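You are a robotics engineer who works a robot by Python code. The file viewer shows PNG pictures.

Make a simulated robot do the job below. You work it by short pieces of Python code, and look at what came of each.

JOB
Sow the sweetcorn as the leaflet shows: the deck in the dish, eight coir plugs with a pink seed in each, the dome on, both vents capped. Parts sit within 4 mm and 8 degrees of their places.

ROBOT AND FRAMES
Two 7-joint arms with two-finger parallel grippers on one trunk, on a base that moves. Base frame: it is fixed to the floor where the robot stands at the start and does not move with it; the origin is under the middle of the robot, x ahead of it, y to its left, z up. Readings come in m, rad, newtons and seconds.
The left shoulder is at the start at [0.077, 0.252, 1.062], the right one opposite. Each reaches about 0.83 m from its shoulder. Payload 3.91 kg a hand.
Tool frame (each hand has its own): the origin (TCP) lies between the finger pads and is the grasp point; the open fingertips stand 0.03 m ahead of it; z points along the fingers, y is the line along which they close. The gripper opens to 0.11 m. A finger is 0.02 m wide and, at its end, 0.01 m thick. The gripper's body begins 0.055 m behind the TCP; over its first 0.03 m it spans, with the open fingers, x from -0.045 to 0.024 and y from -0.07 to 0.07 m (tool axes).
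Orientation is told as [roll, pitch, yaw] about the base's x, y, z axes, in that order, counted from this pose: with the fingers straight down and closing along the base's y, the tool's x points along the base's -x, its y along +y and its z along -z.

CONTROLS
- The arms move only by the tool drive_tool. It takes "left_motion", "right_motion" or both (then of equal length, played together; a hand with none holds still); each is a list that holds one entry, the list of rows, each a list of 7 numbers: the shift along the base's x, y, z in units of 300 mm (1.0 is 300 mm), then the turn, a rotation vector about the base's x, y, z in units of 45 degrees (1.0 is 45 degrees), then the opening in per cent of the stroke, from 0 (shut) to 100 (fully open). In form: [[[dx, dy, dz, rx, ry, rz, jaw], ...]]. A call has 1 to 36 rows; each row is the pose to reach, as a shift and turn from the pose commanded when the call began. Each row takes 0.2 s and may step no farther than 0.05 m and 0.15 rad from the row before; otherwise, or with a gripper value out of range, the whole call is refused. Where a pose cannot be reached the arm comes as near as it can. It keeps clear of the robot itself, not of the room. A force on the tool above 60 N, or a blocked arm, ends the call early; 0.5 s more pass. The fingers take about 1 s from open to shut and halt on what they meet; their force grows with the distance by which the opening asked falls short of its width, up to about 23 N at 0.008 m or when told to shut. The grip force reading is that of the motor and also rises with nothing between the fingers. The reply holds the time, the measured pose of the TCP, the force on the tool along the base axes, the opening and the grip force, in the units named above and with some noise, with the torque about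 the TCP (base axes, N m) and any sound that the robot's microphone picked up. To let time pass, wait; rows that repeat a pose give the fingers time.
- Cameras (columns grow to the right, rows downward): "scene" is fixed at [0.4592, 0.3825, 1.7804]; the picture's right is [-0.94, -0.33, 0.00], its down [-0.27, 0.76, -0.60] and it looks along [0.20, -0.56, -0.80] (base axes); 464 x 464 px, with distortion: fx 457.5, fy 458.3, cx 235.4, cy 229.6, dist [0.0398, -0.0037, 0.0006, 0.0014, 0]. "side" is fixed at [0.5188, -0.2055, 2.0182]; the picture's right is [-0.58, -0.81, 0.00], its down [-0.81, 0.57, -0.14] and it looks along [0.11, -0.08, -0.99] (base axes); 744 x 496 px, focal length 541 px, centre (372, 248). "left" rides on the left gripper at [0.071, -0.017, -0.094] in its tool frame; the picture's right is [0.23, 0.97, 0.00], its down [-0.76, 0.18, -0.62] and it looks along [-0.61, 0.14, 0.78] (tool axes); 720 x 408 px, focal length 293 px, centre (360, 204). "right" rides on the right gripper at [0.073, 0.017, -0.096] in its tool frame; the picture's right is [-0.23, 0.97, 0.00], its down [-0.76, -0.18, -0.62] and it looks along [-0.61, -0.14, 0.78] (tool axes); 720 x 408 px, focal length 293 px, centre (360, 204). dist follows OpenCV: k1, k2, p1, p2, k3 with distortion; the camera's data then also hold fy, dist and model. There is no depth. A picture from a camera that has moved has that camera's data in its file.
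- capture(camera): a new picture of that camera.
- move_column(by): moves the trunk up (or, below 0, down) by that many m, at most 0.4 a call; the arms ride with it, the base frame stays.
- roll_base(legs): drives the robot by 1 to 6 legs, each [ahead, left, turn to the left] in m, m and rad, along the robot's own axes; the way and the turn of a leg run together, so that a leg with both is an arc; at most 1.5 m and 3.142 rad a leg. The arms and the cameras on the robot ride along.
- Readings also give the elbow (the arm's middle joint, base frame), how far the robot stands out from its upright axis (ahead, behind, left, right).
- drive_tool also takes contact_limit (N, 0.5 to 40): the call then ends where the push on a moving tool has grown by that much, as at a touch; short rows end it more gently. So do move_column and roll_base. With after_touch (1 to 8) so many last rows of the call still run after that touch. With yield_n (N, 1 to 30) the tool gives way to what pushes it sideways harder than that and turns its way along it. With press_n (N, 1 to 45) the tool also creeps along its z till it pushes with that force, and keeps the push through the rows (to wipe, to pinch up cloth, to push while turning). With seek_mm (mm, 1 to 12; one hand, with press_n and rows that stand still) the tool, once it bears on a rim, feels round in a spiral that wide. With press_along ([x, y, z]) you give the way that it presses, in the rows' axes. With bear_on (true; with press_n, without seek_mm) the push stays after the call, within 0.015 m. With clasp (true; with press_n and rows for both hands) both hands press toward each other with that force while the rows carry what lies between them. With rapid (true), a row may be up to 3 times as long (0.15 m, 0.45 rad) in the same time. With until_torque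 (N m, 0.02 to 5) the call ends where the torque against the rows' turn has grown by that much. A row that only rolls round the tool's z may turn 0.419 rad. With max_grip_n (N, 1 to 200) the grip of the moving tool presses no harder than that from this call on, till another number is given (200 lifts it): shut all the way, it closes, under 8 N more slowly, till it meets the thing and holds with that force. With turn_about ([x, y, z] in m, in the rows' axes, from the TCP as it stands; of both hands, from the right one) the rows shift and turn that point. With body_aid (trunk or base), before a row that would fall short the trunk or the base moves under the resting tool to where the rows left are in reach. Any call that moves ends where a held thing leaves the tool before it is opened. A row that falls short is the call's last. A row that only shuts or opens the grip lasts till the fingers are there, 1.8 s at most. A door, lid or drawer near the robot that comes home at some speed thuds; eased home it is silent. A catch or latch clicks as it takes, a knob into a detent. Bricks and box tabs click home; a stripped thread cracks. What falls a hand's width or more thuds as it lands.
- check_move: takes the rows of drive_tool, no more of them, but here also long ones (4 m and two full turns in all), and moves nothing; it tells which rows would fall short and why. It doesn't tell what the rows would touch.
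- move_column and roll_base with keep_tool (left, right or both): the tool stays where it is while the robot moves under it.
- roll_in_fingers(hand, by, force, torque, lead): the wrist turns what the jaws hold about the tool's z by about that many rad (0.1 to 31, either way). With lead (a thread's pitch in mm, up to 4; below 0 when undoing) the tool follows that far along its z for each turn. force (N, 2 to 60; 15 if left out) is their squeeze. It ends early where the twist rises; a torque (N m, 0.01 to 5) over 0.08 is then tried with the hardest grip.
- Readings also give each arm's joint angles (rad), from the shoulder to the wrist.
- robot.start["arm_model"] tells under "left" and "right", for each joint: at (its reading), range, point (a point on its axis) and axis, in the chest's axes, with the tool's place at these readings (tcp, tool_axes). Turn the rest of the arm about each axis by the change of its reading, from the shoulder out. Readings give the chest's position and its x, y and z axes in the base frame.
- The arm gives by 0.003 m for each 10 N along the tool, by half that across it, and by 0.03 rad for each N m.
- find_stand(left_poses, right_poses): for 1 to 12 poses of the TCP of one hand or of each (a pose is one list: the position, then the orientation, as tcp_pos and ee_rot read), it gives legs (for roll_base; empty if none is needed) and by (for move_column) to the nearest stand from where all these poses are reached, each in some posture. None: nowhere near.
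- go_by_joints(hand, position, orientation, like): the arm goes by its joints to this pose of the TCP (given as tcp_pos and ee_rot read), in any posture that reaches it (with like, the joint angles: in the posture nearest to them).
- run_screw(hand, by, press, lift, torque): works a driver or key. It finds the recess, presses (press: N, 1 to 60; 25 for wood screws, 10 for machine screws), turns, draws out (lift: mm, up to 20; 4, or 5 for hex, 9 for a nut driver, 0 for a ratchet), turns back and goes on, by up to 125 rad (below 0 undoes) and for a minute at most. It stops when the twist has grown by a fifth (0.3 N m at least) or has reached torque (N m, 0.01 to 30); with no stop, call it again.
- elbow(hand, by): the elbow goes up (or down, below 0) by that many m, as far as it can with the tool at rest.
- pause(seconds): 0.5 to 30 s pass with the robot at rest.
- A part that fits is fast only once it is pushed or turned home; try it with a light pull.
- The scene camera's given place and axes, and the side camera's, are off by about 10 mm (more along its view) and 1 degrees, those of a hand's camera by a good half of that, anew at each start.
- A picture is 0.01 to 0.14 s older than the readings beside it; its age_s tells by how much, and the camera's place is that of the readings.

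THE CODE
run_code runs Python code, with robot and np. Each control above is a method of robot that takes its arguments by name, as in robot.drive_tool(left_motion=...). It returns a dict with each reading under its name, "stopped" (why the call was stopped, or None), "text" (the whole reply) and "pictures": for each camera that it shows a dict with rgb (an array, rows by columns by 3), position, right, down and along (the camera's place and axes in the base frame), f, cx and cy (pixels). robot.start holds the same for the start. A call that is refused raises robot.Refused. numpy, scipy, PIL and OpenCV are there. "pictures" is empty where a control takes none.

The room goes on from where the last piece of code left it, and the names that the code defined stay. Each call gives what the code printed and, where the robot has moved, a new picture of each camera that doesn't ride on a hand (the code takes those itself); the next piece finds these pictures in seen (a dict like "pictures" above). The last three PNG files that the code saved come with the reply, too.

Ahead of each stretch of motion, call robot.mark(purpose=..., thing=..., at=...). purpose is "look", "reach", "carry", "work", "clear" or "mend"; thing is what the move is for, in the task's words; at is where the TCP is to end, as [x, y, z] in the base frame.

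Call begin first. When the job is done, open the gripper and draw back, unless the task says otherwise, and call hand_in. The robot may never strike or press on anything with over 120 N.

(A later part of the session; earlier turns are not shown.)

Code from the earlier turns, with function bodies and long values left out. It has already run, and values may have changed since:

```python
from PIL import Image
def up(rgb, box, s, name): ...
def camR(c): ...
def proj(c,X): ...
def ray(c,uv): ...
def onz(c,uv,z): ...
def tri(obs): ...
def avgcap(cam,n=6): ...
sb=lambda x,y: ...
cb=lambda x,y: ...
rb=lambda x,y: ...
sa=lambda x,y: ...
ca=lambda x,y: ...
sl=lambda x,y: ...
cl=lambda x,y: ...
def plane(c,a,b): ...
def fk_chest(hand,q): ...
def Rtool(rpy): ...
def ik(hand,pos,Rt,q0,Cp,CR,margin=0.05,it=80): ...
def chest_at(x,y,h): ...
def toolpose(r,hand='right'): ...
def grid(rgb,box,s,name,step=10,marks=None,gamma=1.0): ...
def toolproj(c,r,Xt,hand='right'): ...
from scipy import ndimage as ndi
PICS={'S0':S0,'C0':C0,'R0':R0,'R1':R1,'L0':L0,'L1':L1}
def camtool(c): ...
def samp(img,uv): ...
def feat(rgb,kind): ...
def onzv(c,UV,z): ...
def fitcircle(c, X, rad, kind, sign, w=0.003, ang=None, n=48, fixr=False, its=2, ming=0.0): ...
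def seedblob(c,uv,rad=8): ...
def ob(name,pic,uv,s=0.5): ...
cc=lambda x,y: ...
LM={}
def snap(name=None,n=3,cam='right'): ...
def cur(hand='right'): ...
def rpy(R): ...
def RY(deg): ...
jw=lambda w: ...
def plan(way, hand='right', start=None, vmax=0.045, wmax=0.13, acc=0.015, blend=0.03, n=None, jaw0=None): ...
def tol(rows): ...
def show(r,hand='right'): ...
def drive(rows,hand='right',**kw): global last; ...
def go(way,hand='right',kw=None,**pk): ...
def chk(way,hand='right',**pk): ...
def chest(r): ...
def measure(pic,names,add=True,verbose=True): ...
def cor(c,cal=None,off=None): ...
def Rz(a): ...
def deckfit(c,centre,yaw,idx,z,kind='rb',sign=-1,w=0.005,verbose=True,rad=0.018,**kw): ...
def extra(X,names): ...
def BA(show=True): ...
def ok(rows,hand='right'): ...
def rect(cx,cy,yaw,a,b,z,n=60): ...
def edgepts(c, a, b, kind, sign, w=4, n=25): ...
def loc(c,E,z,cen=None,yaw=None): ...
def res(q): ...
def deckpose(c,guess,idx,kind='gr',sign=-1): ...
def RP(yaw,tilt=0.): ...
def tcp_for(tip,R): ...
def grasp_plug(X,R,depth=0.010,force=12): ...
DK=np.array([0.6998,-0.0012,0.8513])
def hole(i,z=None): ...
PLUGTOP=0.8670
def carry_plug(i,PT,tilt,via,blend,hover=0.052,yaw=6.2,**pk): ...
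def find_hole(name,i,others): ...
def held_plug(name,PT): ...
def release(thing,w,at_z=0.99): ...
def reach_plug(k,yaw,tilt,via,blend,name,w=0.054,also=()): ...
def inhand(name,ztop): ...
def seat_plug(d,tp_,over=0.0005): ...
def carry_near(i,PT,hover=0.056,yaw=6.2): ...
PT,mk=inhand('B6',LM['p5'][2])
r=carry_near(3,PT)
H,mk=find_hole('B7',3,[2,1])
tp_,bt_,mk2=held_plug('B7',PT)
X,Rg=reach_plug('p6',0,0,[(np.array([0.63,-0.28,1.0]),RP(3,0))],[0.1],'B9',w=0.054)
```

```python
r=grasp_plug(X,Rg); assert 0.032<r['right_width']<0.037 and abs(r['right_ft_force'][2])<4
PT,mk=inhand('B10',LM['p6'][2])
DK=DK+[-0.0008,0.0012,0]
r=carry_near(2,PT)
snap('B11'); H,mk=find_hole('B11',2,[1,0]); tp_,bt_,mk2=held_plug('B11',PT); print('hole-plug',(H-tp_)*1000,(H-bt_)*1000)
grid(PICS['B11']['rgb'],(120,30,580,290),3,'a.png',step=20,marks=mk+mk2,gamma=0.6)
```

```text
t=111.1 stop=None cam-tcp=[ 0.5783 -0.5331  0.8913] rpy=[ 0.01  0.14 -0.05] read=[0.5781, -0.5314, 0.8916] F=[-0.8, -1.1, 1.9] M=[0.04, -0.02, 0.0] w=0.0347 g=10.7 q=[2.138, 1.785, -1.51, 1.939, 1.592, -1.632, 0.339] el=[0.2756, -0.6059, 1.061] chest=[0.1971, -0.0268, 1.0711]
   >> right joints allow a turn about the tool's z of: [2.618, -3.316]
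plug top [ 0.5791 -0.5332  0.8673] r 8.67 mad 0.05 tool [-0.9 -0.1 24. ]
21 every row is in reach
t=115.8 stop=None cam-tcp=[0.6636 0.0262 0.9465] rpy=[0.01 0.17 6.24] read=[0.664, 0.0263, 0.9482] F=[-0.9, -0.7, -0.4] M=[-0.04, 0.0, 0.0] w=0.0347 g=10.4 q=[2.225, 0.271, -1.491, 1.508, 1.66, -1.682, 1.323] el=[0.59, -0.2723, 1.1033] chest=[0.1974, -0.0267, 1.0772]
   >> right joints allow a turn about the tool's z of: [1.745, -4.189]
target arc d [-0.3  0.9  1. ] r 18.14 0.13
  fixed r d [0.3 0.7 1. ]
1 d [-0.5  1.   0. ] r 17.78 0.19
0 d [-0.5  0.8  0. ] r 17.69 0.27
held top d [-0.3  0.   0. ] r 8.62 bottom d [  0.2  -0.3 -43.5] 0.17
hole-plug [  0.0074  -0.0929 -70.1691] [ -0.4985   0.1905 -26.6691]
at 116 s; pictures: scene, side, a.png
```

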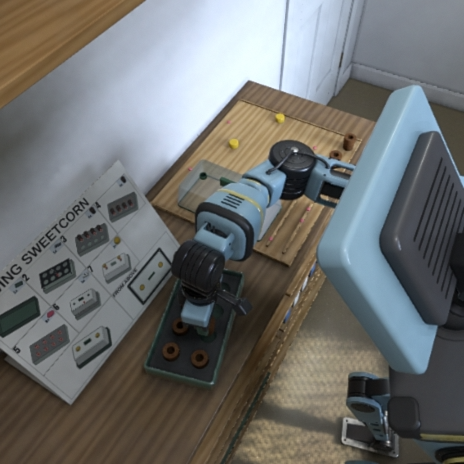

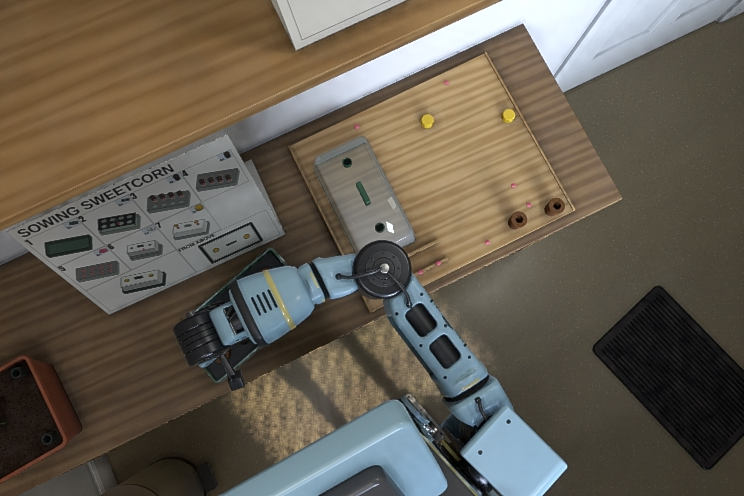

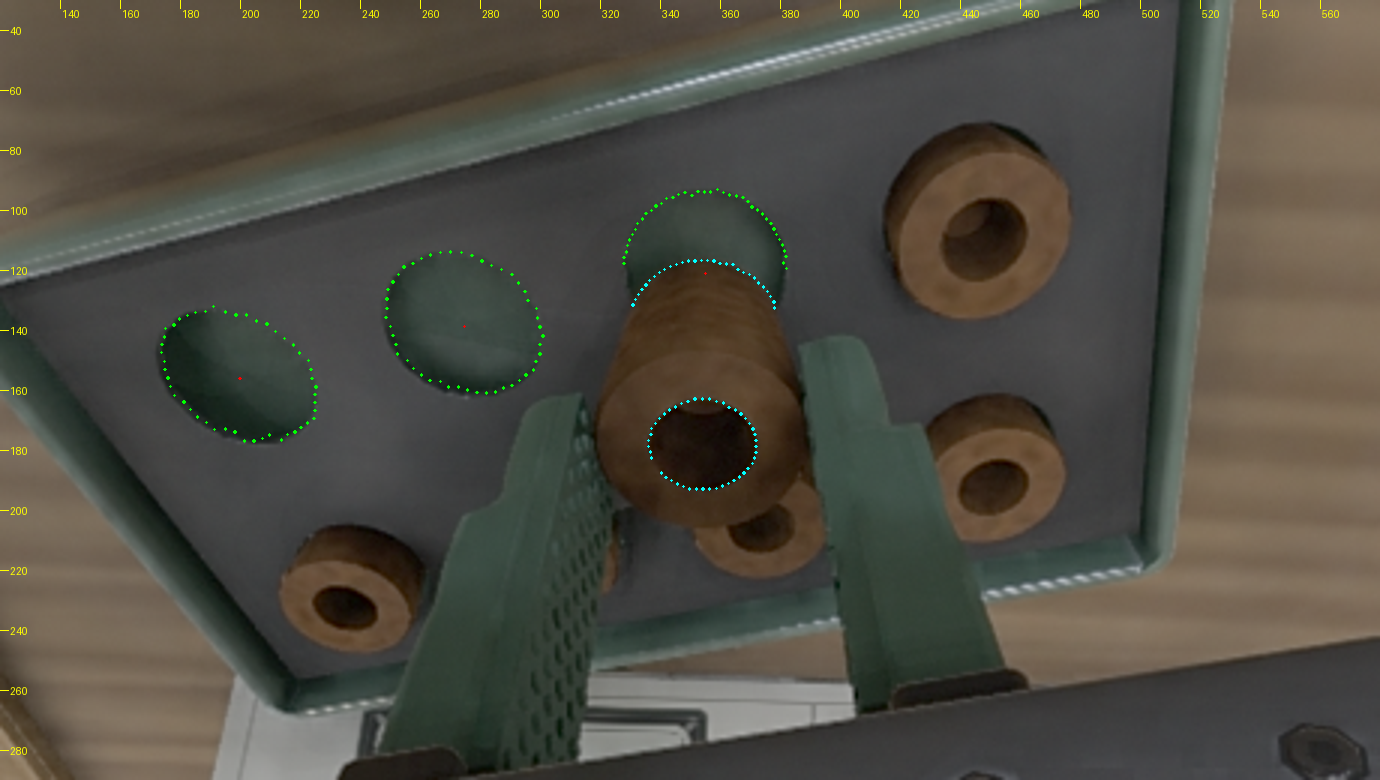

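```python
seat_plug([-0.0006,0.0002],tp_)
snap('B12'); grid(PICS['B12']['rgb'],(140,40,600,300),2,'b.png',step=20,gamma=0.6)
release('coir plug',0.044)
X,Rg=reach_plug('p7',-10,0,[(np.array([0.63,-0.28,1.0]),RP(0,0))],[0.1],'B13',w=0.054)
```

```text
t=119.0 stop=stopped in row 12 (right hand): the force on the tool changed by as much as was asked; the commanded pose now lies on the row's line, as far along as the tool got cam-tcp=[0.6635 0.0265 0.8908] rpy=[0.04 0.11 6.2 ] read=[0.6628, 0.027, 0.8921] F=[0.0, 0.4, -0.7] M=[-0.02, 0.0, -0.01] w=0.0347 g=10.1 q=[2.149, 0.278, -1.555, 1.532, 1.59, -1.593, 1.332] el=[0.5894, -0.2721, 1.0738] chest=[0.1971, -0.0271, 1.0786]
   >> right joints allow a turn about the tool's z of: [1.571, -4.189]
   >> stopped in row 12 (right hand): the force on the tool changed by as much as was asked; the commanded pose now lies on the row's line, as far along as the tool got
went down 55.7 of 55.5
t=119.5 stop=None cam-tcp=[0.6635 0.0265 0.8908] rpy=[0.04 0.11 6.2 ] read=[0.6627, 0.027, 0.8921] F=[-0.3, 1.4, 0.8] M=[0.03, 0.03, -0.06] w=0.0437 g=0.0 q=[2.149, 0.278, -1.555, 1.534, 1.59, -1.593, 1.332] el=[0.5894, -0.2721, 1.0738] chest=[0.1971, -0.0271, 1.0786]
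   >> right joints allow a turn about the tool's z of: [1.571, -4.189]
23 every row is in reach
t=124.5 stop=None cam-tcp=[ 0.5292 -0.5987  0.9334] rpy=[-0.08 -0.14 -9.9 ] read=[0.5293, -0.5984, 0.9355] F=[-0.7, -0.5, -0.1] M=[0.0, -0.02, 0.0] w=0.0527 g=0.1 q=[2.056, 1.951, -1.363, 1.88, 1.637, -1.696, 0.291] el=[0.2243, -0.6007, 1.0814] chest=[0.1966, -0.0271, 1.0805]
   >> right joints allow a turn about the tool's z of: [2.618, -3.142]
p7 [ 0.5287 -0.5969  0.8673] d(mm) [-0.3  0. ] r 8.5 mad 0.04 31
at 125 s; pictures: scene, side, b.png, a.png
```

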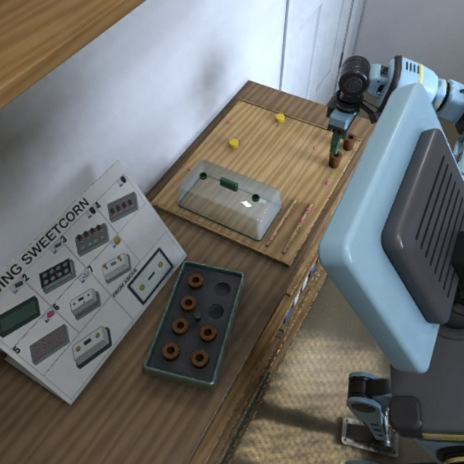

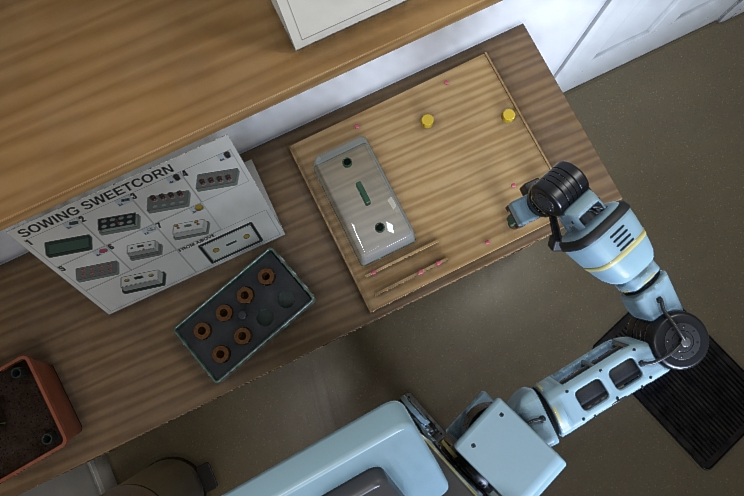

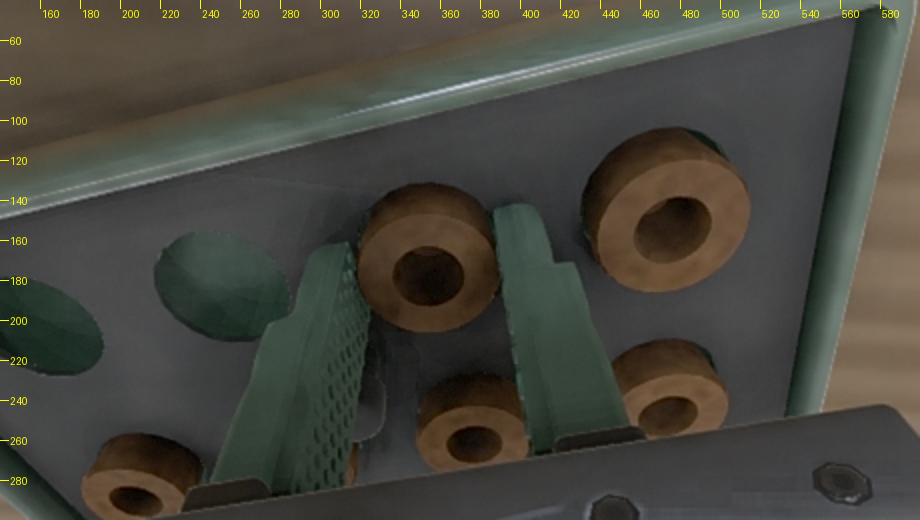

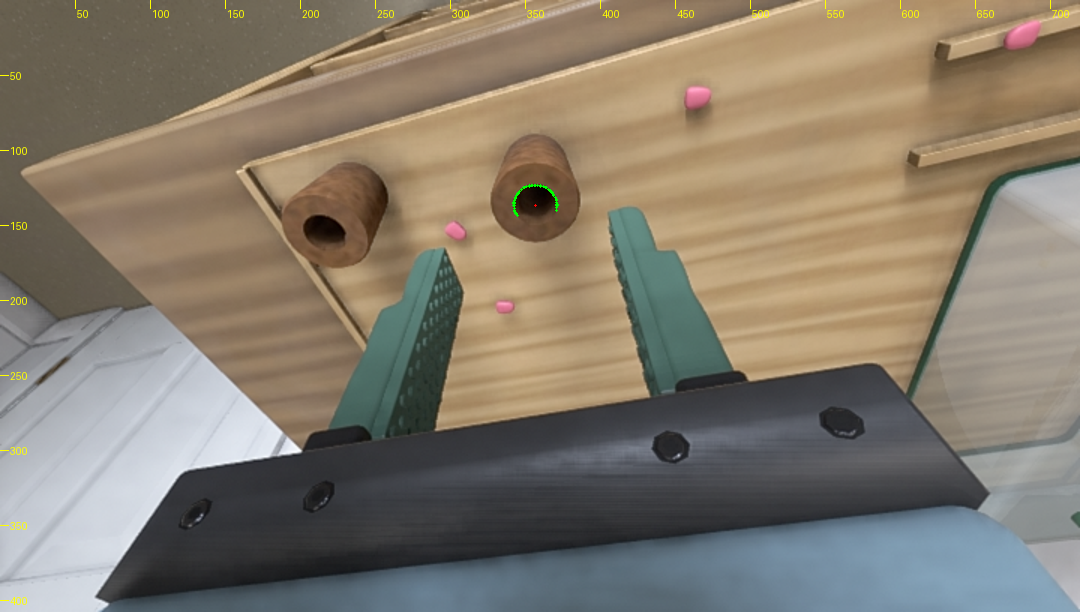

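```python
r=grasp_plug(X,Rg); assert 0.032<r['right_width']<0.037 and abs(r['right_ft_force'][2])<4
PT,mk=inhand('B14',LM['p7'][2])
r=carry_near(1,PT)
snap('B15'); H,mk=find_hole('B15',1,[0]); tp_,bt_,mk2=held_plug('B15',PT); print('hole-plug',(H-tp_)*1000,(H-bt_)*1000)
grid(PICS['B15']['rgb'],(160,30,620,290),3,'a.png',step=20,marks=mk+mk2,gamma=0.6)
```

```text
t=126.8 stop=None cam-tcp=[ 0.5295 -0.5973  0.8912] rpy=[-0.07 -0.09 -9.86] read=[0.529, -0.5959, 0.8915] F=[-0.3, 0.5, 0.1] M=[0.02, -0.03, -0.01] w=0.0344 g=8.3 q=[2.011, 1.962, -1.464, 1.899, 1.611, -1.555, 0.293] el=[0.2199, -0.6006, 1.086] chest=[0.1966, -0.027, 1.0805]
   >> right joints allow a turn about the tool's z of: [2.618, -3.142]
plug top [ 0.5297 -0.5975  0.8673] r 8.65 mad 0.06 tool [-0.2 -0.1 23.9]
22 every row is in reach
t=131.6 stop=None cam-tcp=[ 0.6684 -0.0313  0.9464] rpy=[0.08 0.05 6.18] read=[0.6682, -0.0301, 0.9478] F=[0.1, 0.1, 0.1] M=[-0.01, 0.01, 0.01] w=0.0341 g=11.2 q=[2.21, 0.433, -1.463, 1.644, 1.653, -1.705, 1.297] el=[0.5878, -0.328, 1.0924] chest=[0.1968, -0.0274, 1.0756]
   >> right joints allow a turn about the tool's z of: [1.745, -4.189]
target arc d [-0.8  0.5  1. ] r 17.93 0.19
  fixed r d [-0.1  0.3  1. ]
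0 d [-0.7  0.6  0. ] r 17.78 0.31
held top d [-0.2  0.   0. ] r 8.64 bottom d [  0.   -0.1 -43.5] 0.13
hole-plug [  1.7934  -0.6737 -70.2098] [  1.5696  -0.5724 -26.7098]
at 132 s; pictures: scene, side, a.png
```

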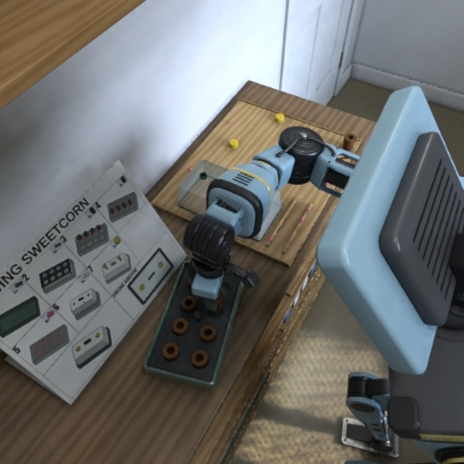

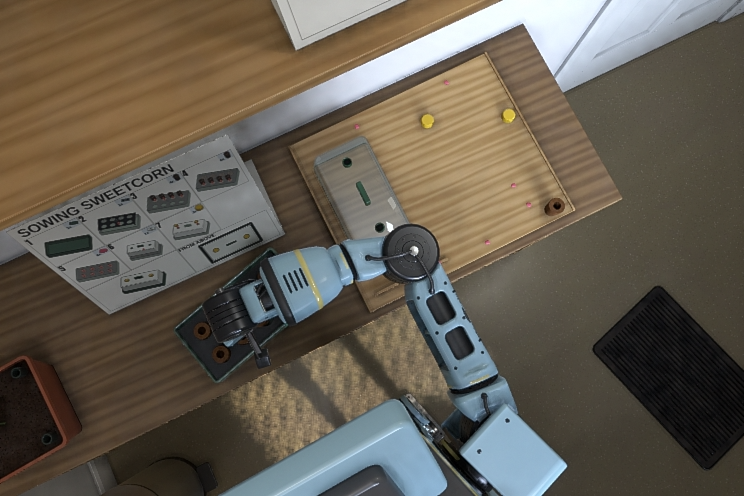

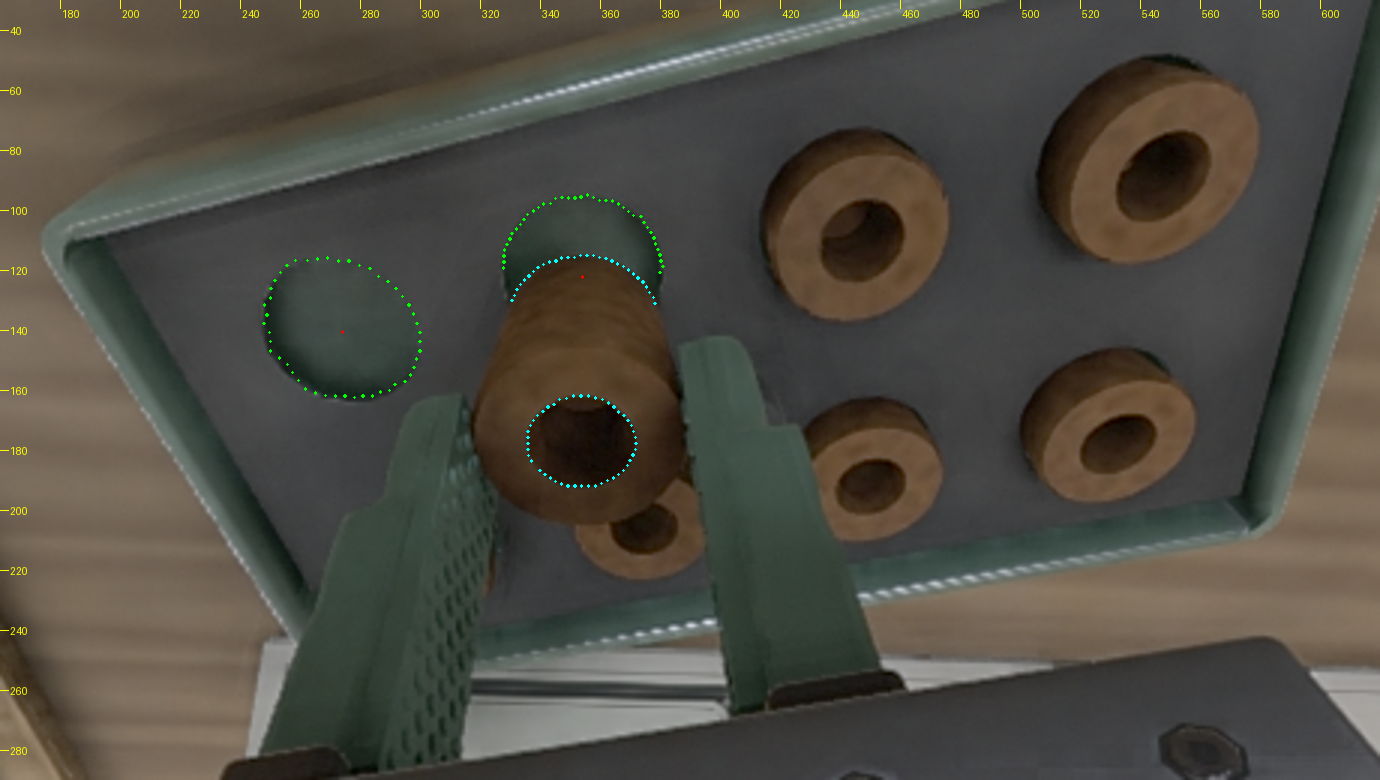

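```python
seat_plug([0.0012,-0.0005],tp_)
snap('B16'); grid(PICS['B16']['rgb'],(180,40,640,300),2,'b.png',step=20,gamma=0.6)
release('coir plug',0.044)
X,Rg=reach_plug('p8',-15,0,[(np.array([0.63,-0.28,1.0]),RP(0,0))],[0.1],'B17',w=0.054)
```

```text
t=134.4 stop=None cam-tcp=[ 0.6699 -0.0323  0.8915] rpy=[ 0.05 -0.1   6.12] read=[0.6688, -0.0304, 0.8918] F=[-0.4, 0.3, 3.5] M=[-0.04, 0.0, 0.03] w=0.0341 g=11.1 q=[2.117, 0.445, -1.517, 1.665, 1.564, -1.618, 1.297] el=[0.5887, -0.327, 1.0664] chest=[0.1948, -0.0266, 1.078]
   >> right joints allow a turn about the tool's z of: [1.745, -4.189]
went down 54.9 of 55.5
t=135.0 stop=None cam-tcp=[ 0.6697 -0.0325  0.8892] rpy=[ 0.15 -0.07  6.1 ] read=[0.6691, -0.0296, 0.8907] F=[0.6, -1.0, -0.4] M=[0.01, -0.03, -0.03] w=0.0441 g=0.1 q=[2.117, 0.443, -1.518, 1.665, 1.564, -1.618, 1.297] el=[0.5887, -0.327, 1.0664] chest=[0.195, -0.0266, 1.078]
   >> right joints allow a turn about the tool's z of: [1.745, -4.189]
23 every row is in reach
t=139.9 stop=None cam-tcp=[ 0.5062 -0.6809  0.934 ] rpy=[  0.15   0.22 -15.  ] read=[0.5066, -0.6811, 0.9353] F=[0.5, 0.7, -0.1] M=[-0.01, -0.06, -0.03] w=0.0541 g=0.0 q=[1.89, 2.005, -1.285, 1.637, 1.679, -1.635, 0.096] el=[0.2096, -0.5999, 1.0997] chest=[0.195, -0.0266, 1.0782]
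   >> right joints allow a turn about the tool's z of: [2.793, -2.967]
p8 [ 0.5041 -0.6806  0.8673] d(mm) [-2.2  0.5] r 6.91 mad 0.37 38
at 140 s; pictures: scene, side, b.png, a.png
```

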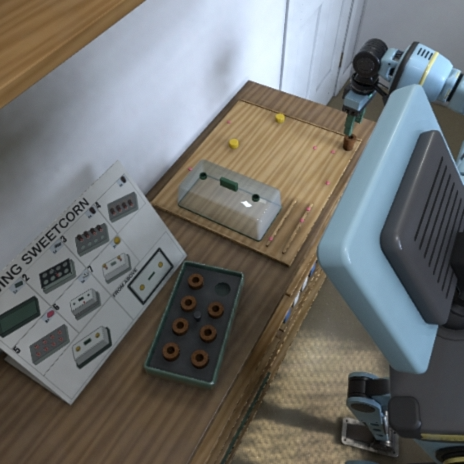

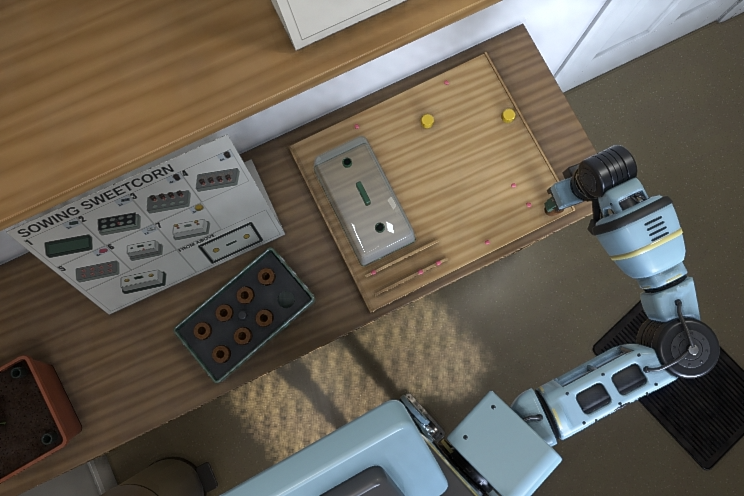

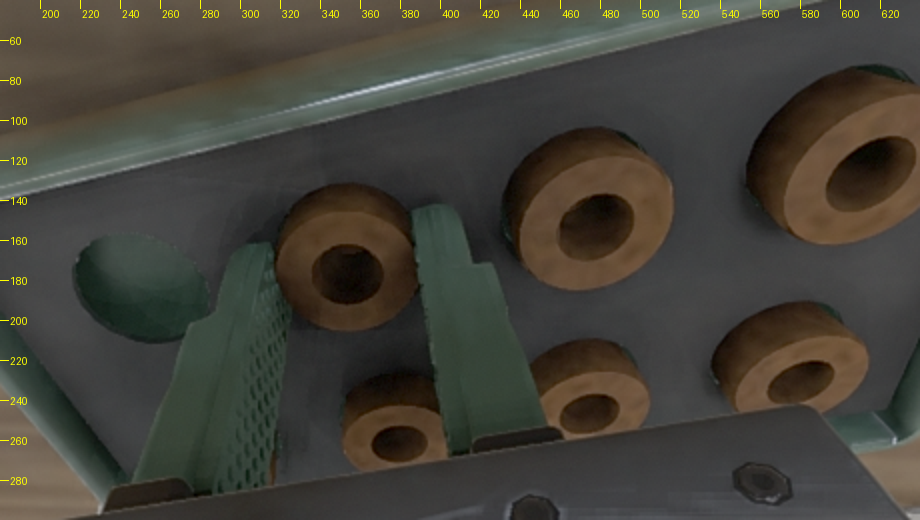

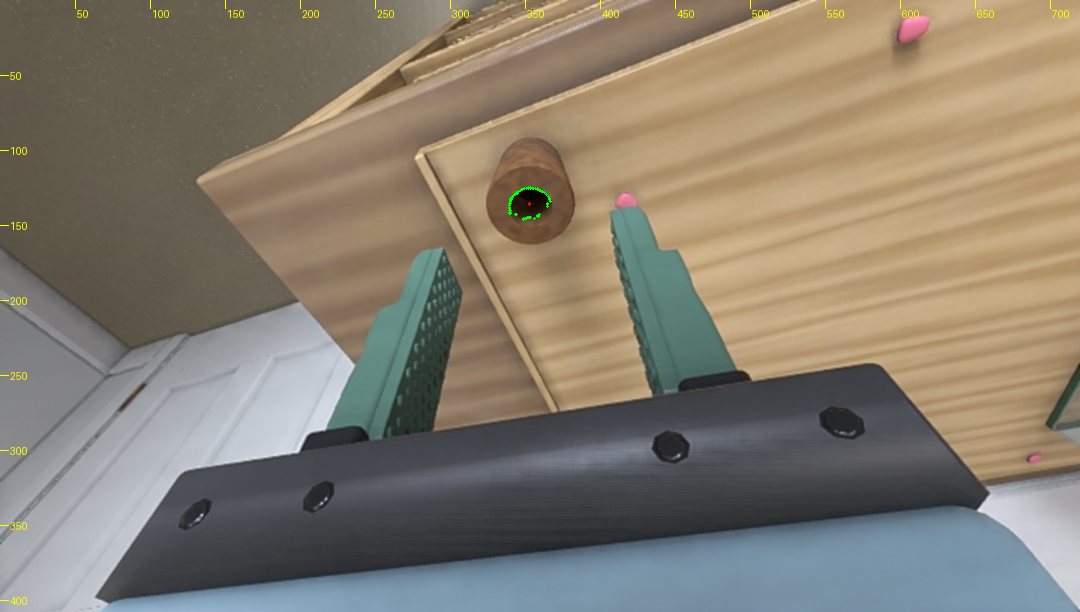

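```python
def plughole(c,X,w=0.004,r0=0.00858):
    az=np.degrees(np.arctan2(*(np.array(X)-c['position'])[[1,0]]))
    f=fitcircle(c,X,r0,'loglum',1,w=w,ang=(az+80,az+280),n=40,its=3,fixr=True)
    g=fitcircle(c,f['X'],r0,'loglum',1,w=0.0015,ang=(az+75,az+285),n=40,its=2)
    print('hole d',((f['X']-X)*1000).round(1),'mad',round(f['mad']*1000,2),'free r',round(g['r']*1000,2)); return f
f=plughole(cor('B17'),LM['p8']); X=f['X']; assert f['mad']<0.0002
r=grasp_plug(X,Rg); assert 0.032<r['right_width']<0.037 and abs(r['right_ft_force'][2])<4
snap('B18'); p,R=camtool('B18'); f=plughole(cor('B18'),np.r_[p[:2],LM['p8'][2]]); PT=R.T@(f['X']-p); print(PT*1000); assert np.abs(PT[:2]).max()<0.004
r=carry_near(0,PT)
snap('B19'); H,mk=find_hole('B19',0,[]); tp_,bt_,mk2=held_plug('B19',PT); print('hole-plug',(H-tp_)*1000,(H-bt_)*1000)
grid(PICS['B19']['rgb'],(220,20,680,280),3,'a.png',step=20,marks=mk+mk2,gamma=0.6)
```

```text
hole d [-0.4 -0.   0. ] mad 0.09 free r 8.52
t=142.5 stop=None cam-tcp=[ 0.5075 -0.6814  0.891 ] rpy=[ -0.3   -0.13 -15.02] read=[0.5073, -0.6789, 0.8909] F=[-0.5, 0.3, 0.0] M=[-0.03, -0.02, -0.02] w=0.034 g=10.5 q=[1.869, 2.007, -1.405, 1.66, 1.667, -1.491, 0.105] el=[0.2086, -0.5992, 1.103] chest=[0.195, -0.0266, 1.0782]
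   >> right joints allow a turn about the tool's z of: [2.793, -2.967]
hole d [-0.6 -0.2  0. ] mad 0.09 free r 8.76
[ 0.5383 -0.2174 23.6321]
22 every row is in reach
t=147.4 stop=None cam-tcp=[ 0.676  -0.0869  0.946 ] rpy=[ 0.19 -0.08  6.  ] read=[0.6761, -0.0863, 0.947] F=[0.2, 0.1, -0.1] M=[0.01, 0.01, 0.02] w=0.034 g=10.4 q=[2.176, 0.588, -1.44, 1.733, 1.639, -1.717, 1.23] el=[0.5754, -0.3769, 1.0918] chest=[0.1966, -0.0263, 1.0801]
   >> right joints allow a turn about the tool's z of: [1.745, -4.189]
target arc d [-0.3  1.9  1. ] r 18.18 0.16
  fixed r d [0.1 1.8 1. ]
held top d [0.  0.1 0. ] r 8.69 bottom d [  0.1   0.3 -43.5] 0.13
hole-plug [  1.0999  -1.3526 -70.1151] [  1.024   -1.6224 -26.6151]
at 147 s; pictures: scene, side, a.png
```

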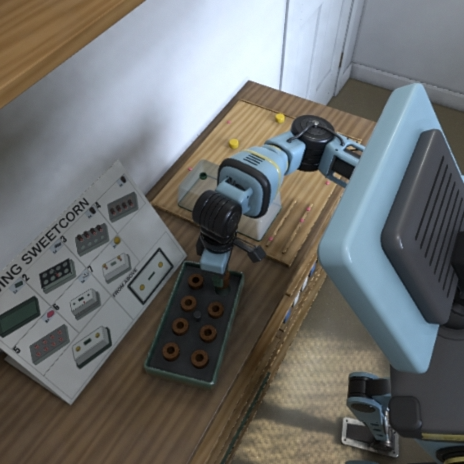

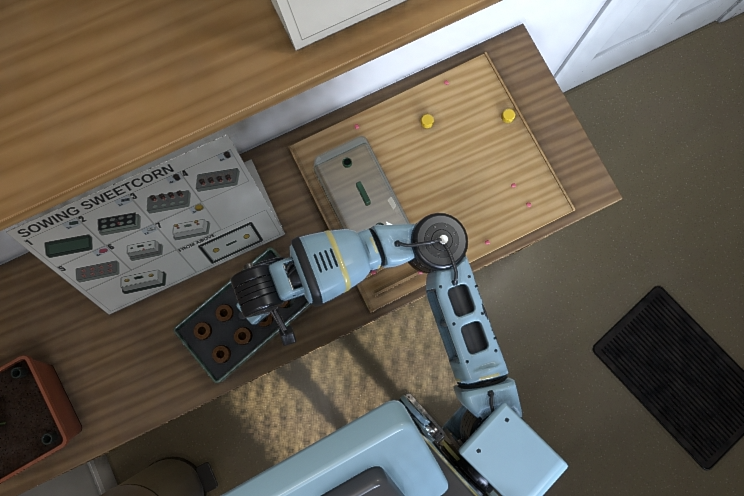

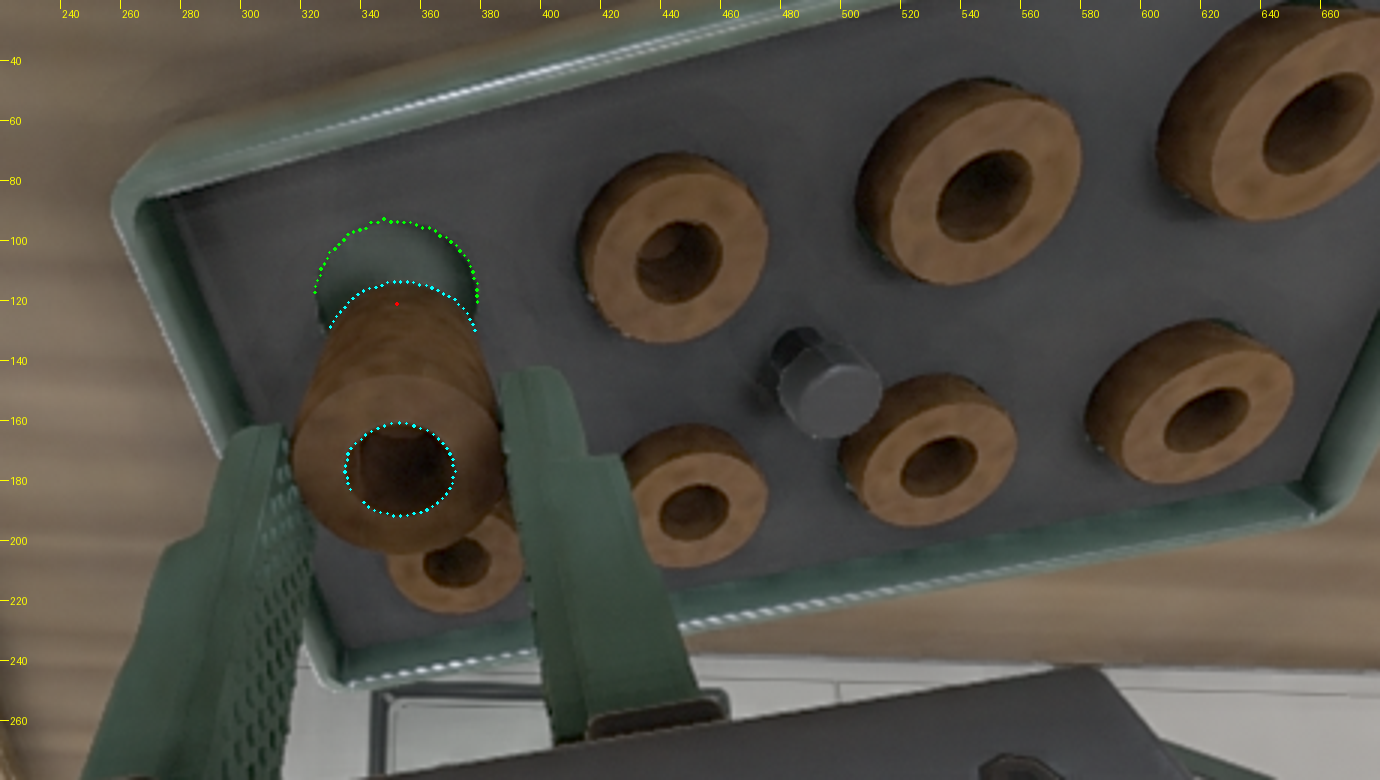

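```python
seat_plug([0.0007,-0.0014],tp_)
snap('B20')
def ortho(pic,X,half=0.016,px=240,gamma=0.8,lab=None):
    from PIL import ImageDraw
    c=cor(pic) if isinstance(pic,str) else pic; t=np.linspace(half,-half,px); gx,gy=np.meshgrid(t,t,indexing='ij')   # up = +x, left = +y
    P=np.stack([X[0]+gx,X[1]+gy,np.full_like(gx,X[2])],-1); uv=proj(c,P.reshape(-1,3)).reshape(px,px,2)
    a=np.stack([ndi.map_coordinates(c['rgb'][...,k],[uv[...,1]-.5,uv[...,0]-.5],order=3,mode='nearest') for k in range(3)],-1)
    im=Image.fromarray((255*(np.clip(a,0,255)/255)**gamma).astype(np.uint8)); d=ImageDraw.Draw(im)
    v=np.array(X)-c['position']; d.text((3,3),f"{lab} az{np.degrees(np.arctan2(v[1],v[0])):.0f} inc{np.degrees(np.arctan2(np.hypot(*v[:2]),-v[2])):.0f}",fill=(255,255,255)); return im
def sheet(ims,cols,name):
    w,h=ims[0].size; S=Image.new('RGB',(w*cols,h*((len(ims)+cols-1)//cols)))
    for i,im in enumerate(ims): S.paste(im,((i%cols)*w,(i//cols)*h))
    S.save(name)
V_={'s1':['A1','A2'],'s2':['A5','A6','A9','A1'],'s3':['R3','R5','B13','B14'],'s4':['B9','B10','B18'],'s5':['B9','B10','B13','B14'],'s6':['B1','B5','B6','B9'],'s7':['B1','B5','B6'],'s8':['B1']}
ims=[]
for k,ps in V_.items():
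    for pic in ps:
        c=cor(pic); uv=proj(c,LM[k])[0]
        if 3<uv[0]<717 and 3<uv[1]<405: ims.append(ortho(pic,LM[k],lab=k+' '+pic,px=220))
sheet(ims,6,'a.png')
```

```text
t=150.1 stop=None cam-tcp=[ 0.6763 -0.0904  0.8918] rpy=[ 0.15 -0.03  6.03] read=[0.6772, -0.0892, 0.8917] F=[0.1, 0.4, -0.4] M=[0.03, 0.01, -0.01] w=0.034 g=10.9 q=[2.08, 0.604, -1.477, 1.754, 1.546, -1.642, 1.223] el=[0.5743, -0.3793, 1.0579] chest=[0.1965, -0.0264, 1.0801]
   >> right joints allow a turn about the tool's z of: [1.745, -4.189]
went down 54.3 of 55.4
at 150 s; pictures: scene, side, a.png
```

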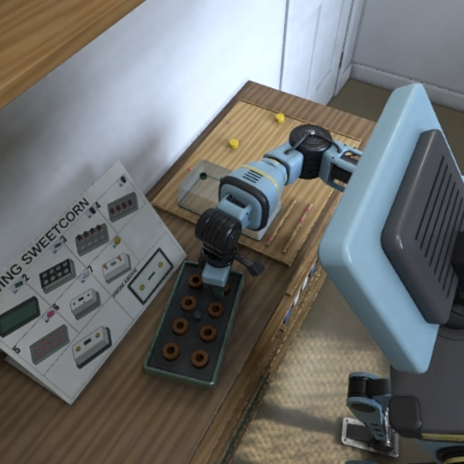

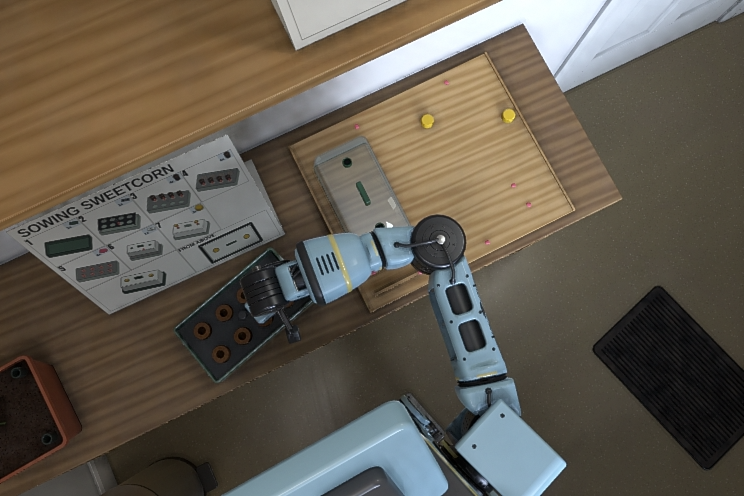

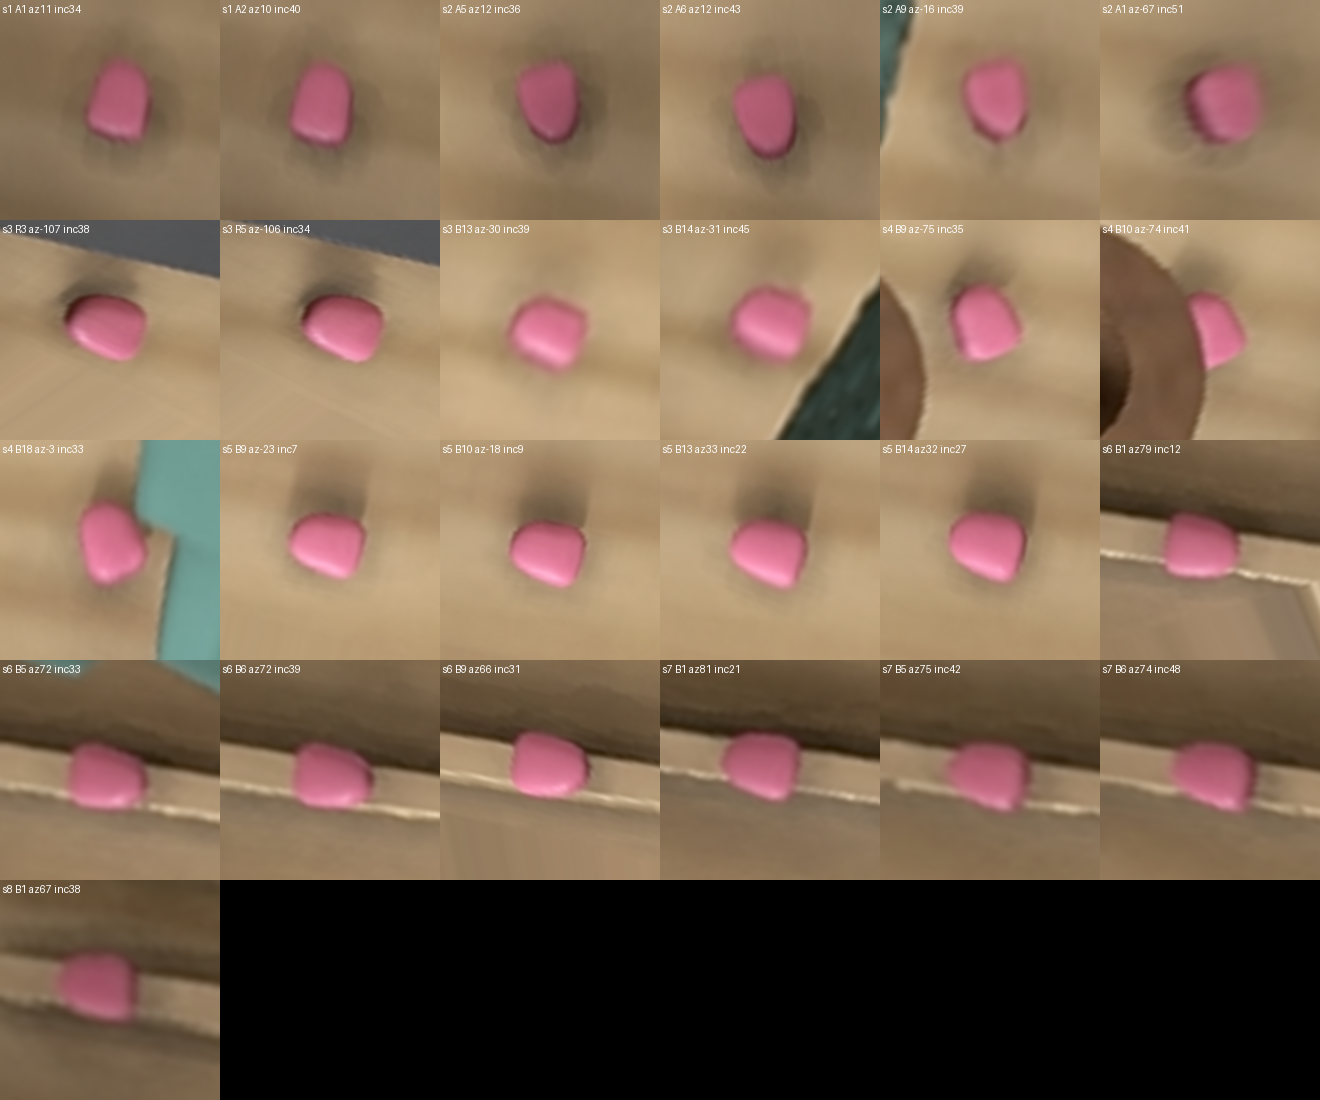

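```python
def reach_seed(k,yaw,tilt,via,blend,name,w=0.024,hov=0.024,lift=0.995,wfirst=None):
    p,R=cur(); Rg=RP(yaw,tilt); hv=tcp_for(LM[k]+[0,0,hov],Rg)
    d=np.r_[((via[-1][0] if via else p)[:2]-hv[:2]),0]; d=d/np.linalg.norm(d)*0.015
    way=[([p[0],p[1],lift],None,None)]+[(q,Rq,jw(w)) for q,Rq in via]+[([hv[0]+d[0],hv[1]+d[1],0.985],Rg,jw(w)),(hv,Rg,jw(w))]
    rows=plan(way,vmax=0.044,acc=0.008,blend=[0.06]+blend+[0.06]); k_,t_=ok(rows); print(len(rows),t_); assert k_
    robot.mark(purpose='reach',thing='seed',at=[float(a) for a in tcp_for(LM[k]+[0,0,-0.002],Rg)])
    drive(rows); snap(name); o,mk=measure(name,[k],add=False)
    grid(PICS[name]['rgb'],(240,60,480,240),4,'a.png',step=20,marks=mk,gamma=0.8); return o[k]['X'],Rg
release('coir plug',0.044)
X,Rg=reach_seed('s5',-10,0,[(np.array([0.62,-0.30,1.0]),RP(-2,0))],[0.1],'D1')
```

```text
t=151.1 stop=None cam-tcp=[ 0.6762 -0.0904  0.8918] rpy=[ 0.15 -0.03  6.04] read=[0.6771, -0.0892, 0.8917] F=[-0.2, 0.8, -0.1] M=[0.02, 0.0, -0.02] w=0.0442 g=0.1 q=[2.08, 0.604, -1.477, 1.754, 1.546, -1.642, 1.223] el=[0.5743, -0.3793, 1.0579] chest=[0.1965, -0.0263, 1.0801]
   >> right joints allow a turn about the tool's z of: [1.745, -4.189]
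19 every row is in reach
t=155.4 stop=None cam-tcp=[ 0.5301 -0.5215  0.8828] rpy=[-0.14 -0.06 -9.97] read=[0.53, -0.52, 0.8838] F=[-0.1, 0.1, -0.7] M=[0.03, 0.0, -0.02] w=0.0244 g=0.0 q=[2.149, 1.922, -1.574, 2.115, 1.569, -1.59, 0.552] el=[0.2329, -0.6064, 1.0689] chest=[0.1954, -0.0272, 1.0812]
   >> right joints allow a turn about the tool's z of: [2.443, -3.491]
s5 [ 0.5287 -0.5214  0.8264] d(mm) [0.1 0.1] r 0 mad 0 0
at 155 s; pictures: scene, side, a.png
```

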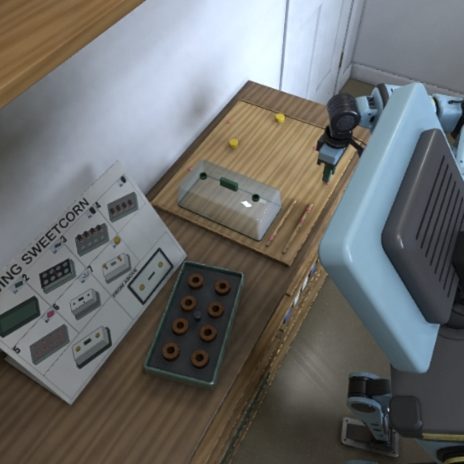

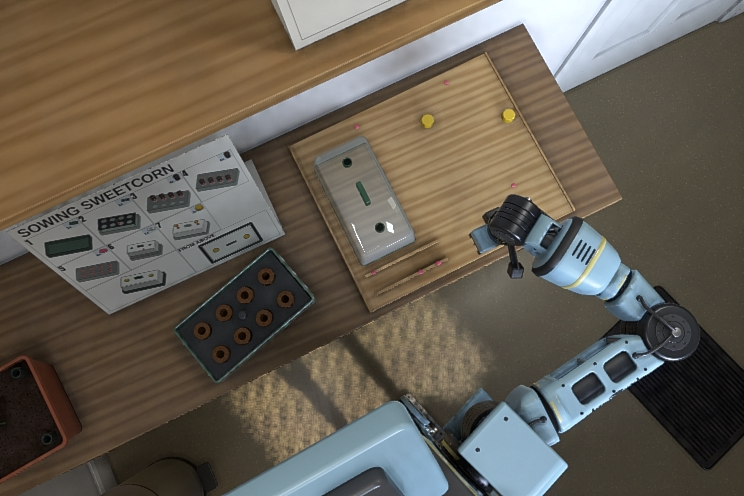

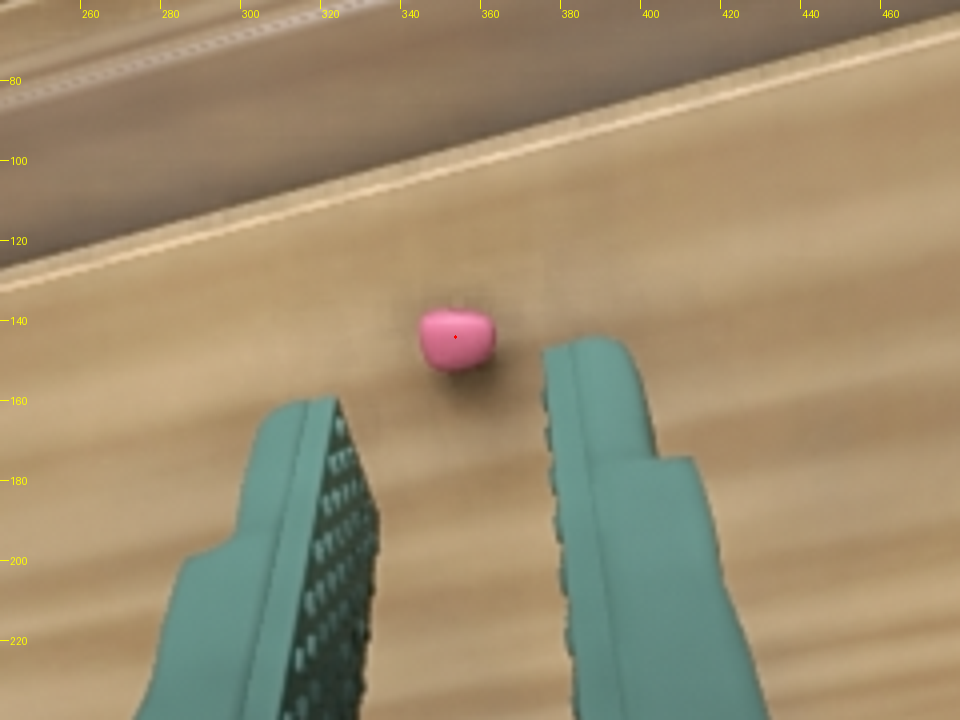

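```python
def touch_seed(X,Rg,over=0.006,lim=2.5):
    tg=tcp_for(np.array(X)+[0,0,-0.0025],Rg)
    robot.mark(purpose='reach',thing='seed',at=[float(a) for a in tg])
    return go([(tg+[0,0,0.012],Rg,None),(tg-[0,0,over],Rg,None)],vmax=0.004,acc=0.004,blend=0.004,kw=dict(contact_limit=lim))
r=touch_seed(X,Rg)
snap('D2'); o,mk=measure('D2',['s5'],add=False); p,R=camtool('D2'); print('seed in tool',R.T@(o['s5']['X']-p)*1000)
grid(PICS['D2']['rgb'],(290,120,420,220),8,'a.png',step=20,marks=mk,gamma=0.8)
```

```text
t=157.6 stop=stopped in row 9 (right hand): the force on the tool changed by as much as was asked; the commanded pose now lies on the row's line, as far along as the tool got cam-tcp=[ 0.5279 -0.5216  0.8569] rpy=[ 0.02  0.25 -9.92] read=[0.528, -0.5215, 0.8573] F=[0.8, 0.3, 0.4] M=[-0.03, 0.02, 0.03] w=0.0244 g=0.1 q=[2.105, 1.925, -1.63, 2.112, 1.541, -1.501, 0.545] el=[0.2317, -0.6074, 1.0708] chest=[0.1954, -0.0271, 1.0812]
   >> right joints allow a turn about the tool's z of: [2.443, -3.491]
   >> stopped in row 9 (right hand): the force on the tool changed by as much as was asked; the commanded pose now lies on the row's line, as far along as the tool got
s5 [ 0.5283 -0.5209  0.8264] d(mm) [-0.4  0.5] r 0 mad 0 0
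seed in tool [-0.3893  0.7593 30.5142]
at 158 s; pictures: scene, side, a.png
```

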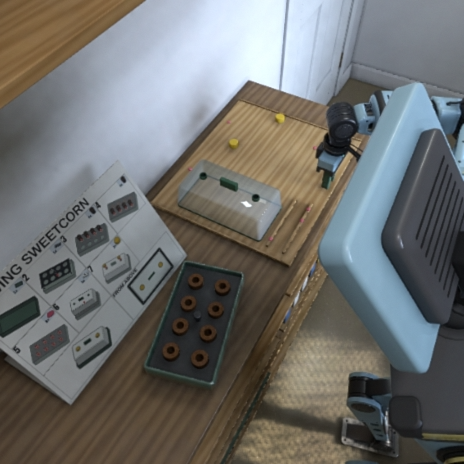

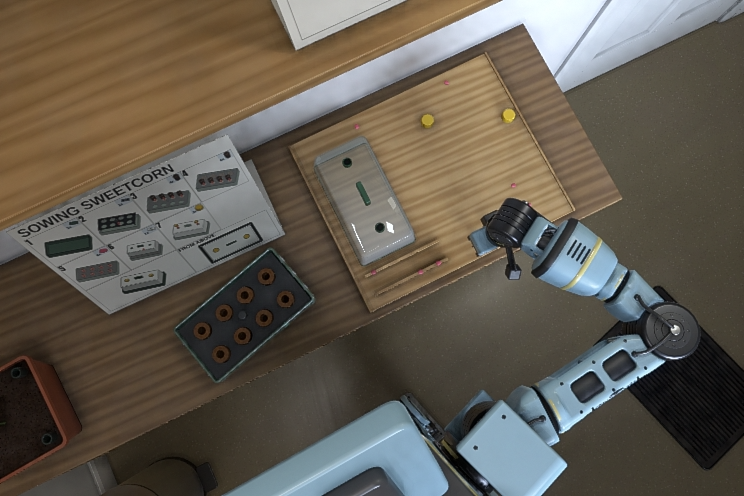

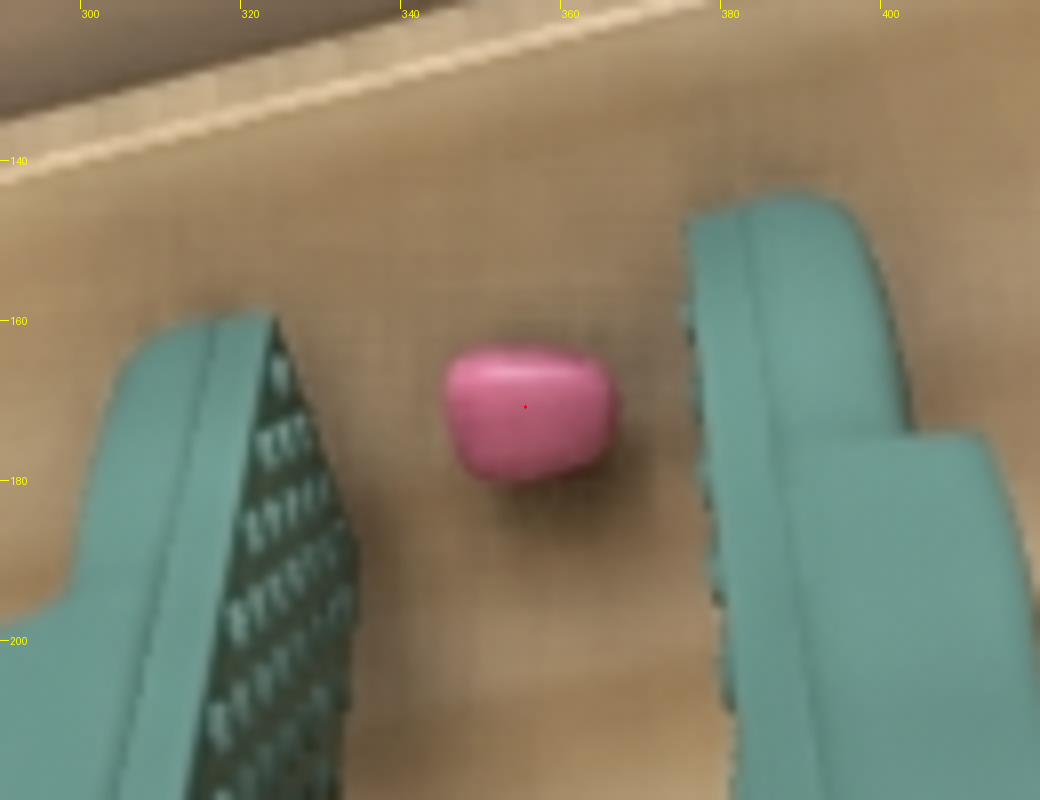

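```python
r=drive([[0,0,0,0,0,0,0]],max_grip_n=8)
snap('D3'); o,mk=measure('D3',['s5'],add=False); p,R=camtool('D3'); print('seed in tool',R.T@(o['s5']['X']-p)*1000)
grid(PICS['D3']['rgb'],(290,120,420,220),8,'a.png',step=20,marks=mk,gamma=0.8)
```

```text
t=159.2 stop=None cam-tcp=[ 0.5278 -0.5217  0.8569] rpy=[ 0.02  0.24 -9.93] read=[0.528, -0.5216, 0.8573] F=[-0.6, -0.3, -0.4] M=[0.01, 0.0, -0.03] w=0.0097 g=12.8 q=[2.105, 1.925, -1.63, 2.112, 1.541, -1.501, 0.545] el=[0.2317, -0.6074, 1.0708] chest=[0.1955, -0.0272, 1.0812]
   >> right joints allow a turn about the tool's z of: [2.443, -3.491]
s5 [ 0.5277 -0.5227  0.8264] d(mm) [-1.  -1.3] r 0 mad 0 0
seed in tool [-0.1713 -1.013  30.5269]
at 159 s; pictures: scene, side, a.png
```

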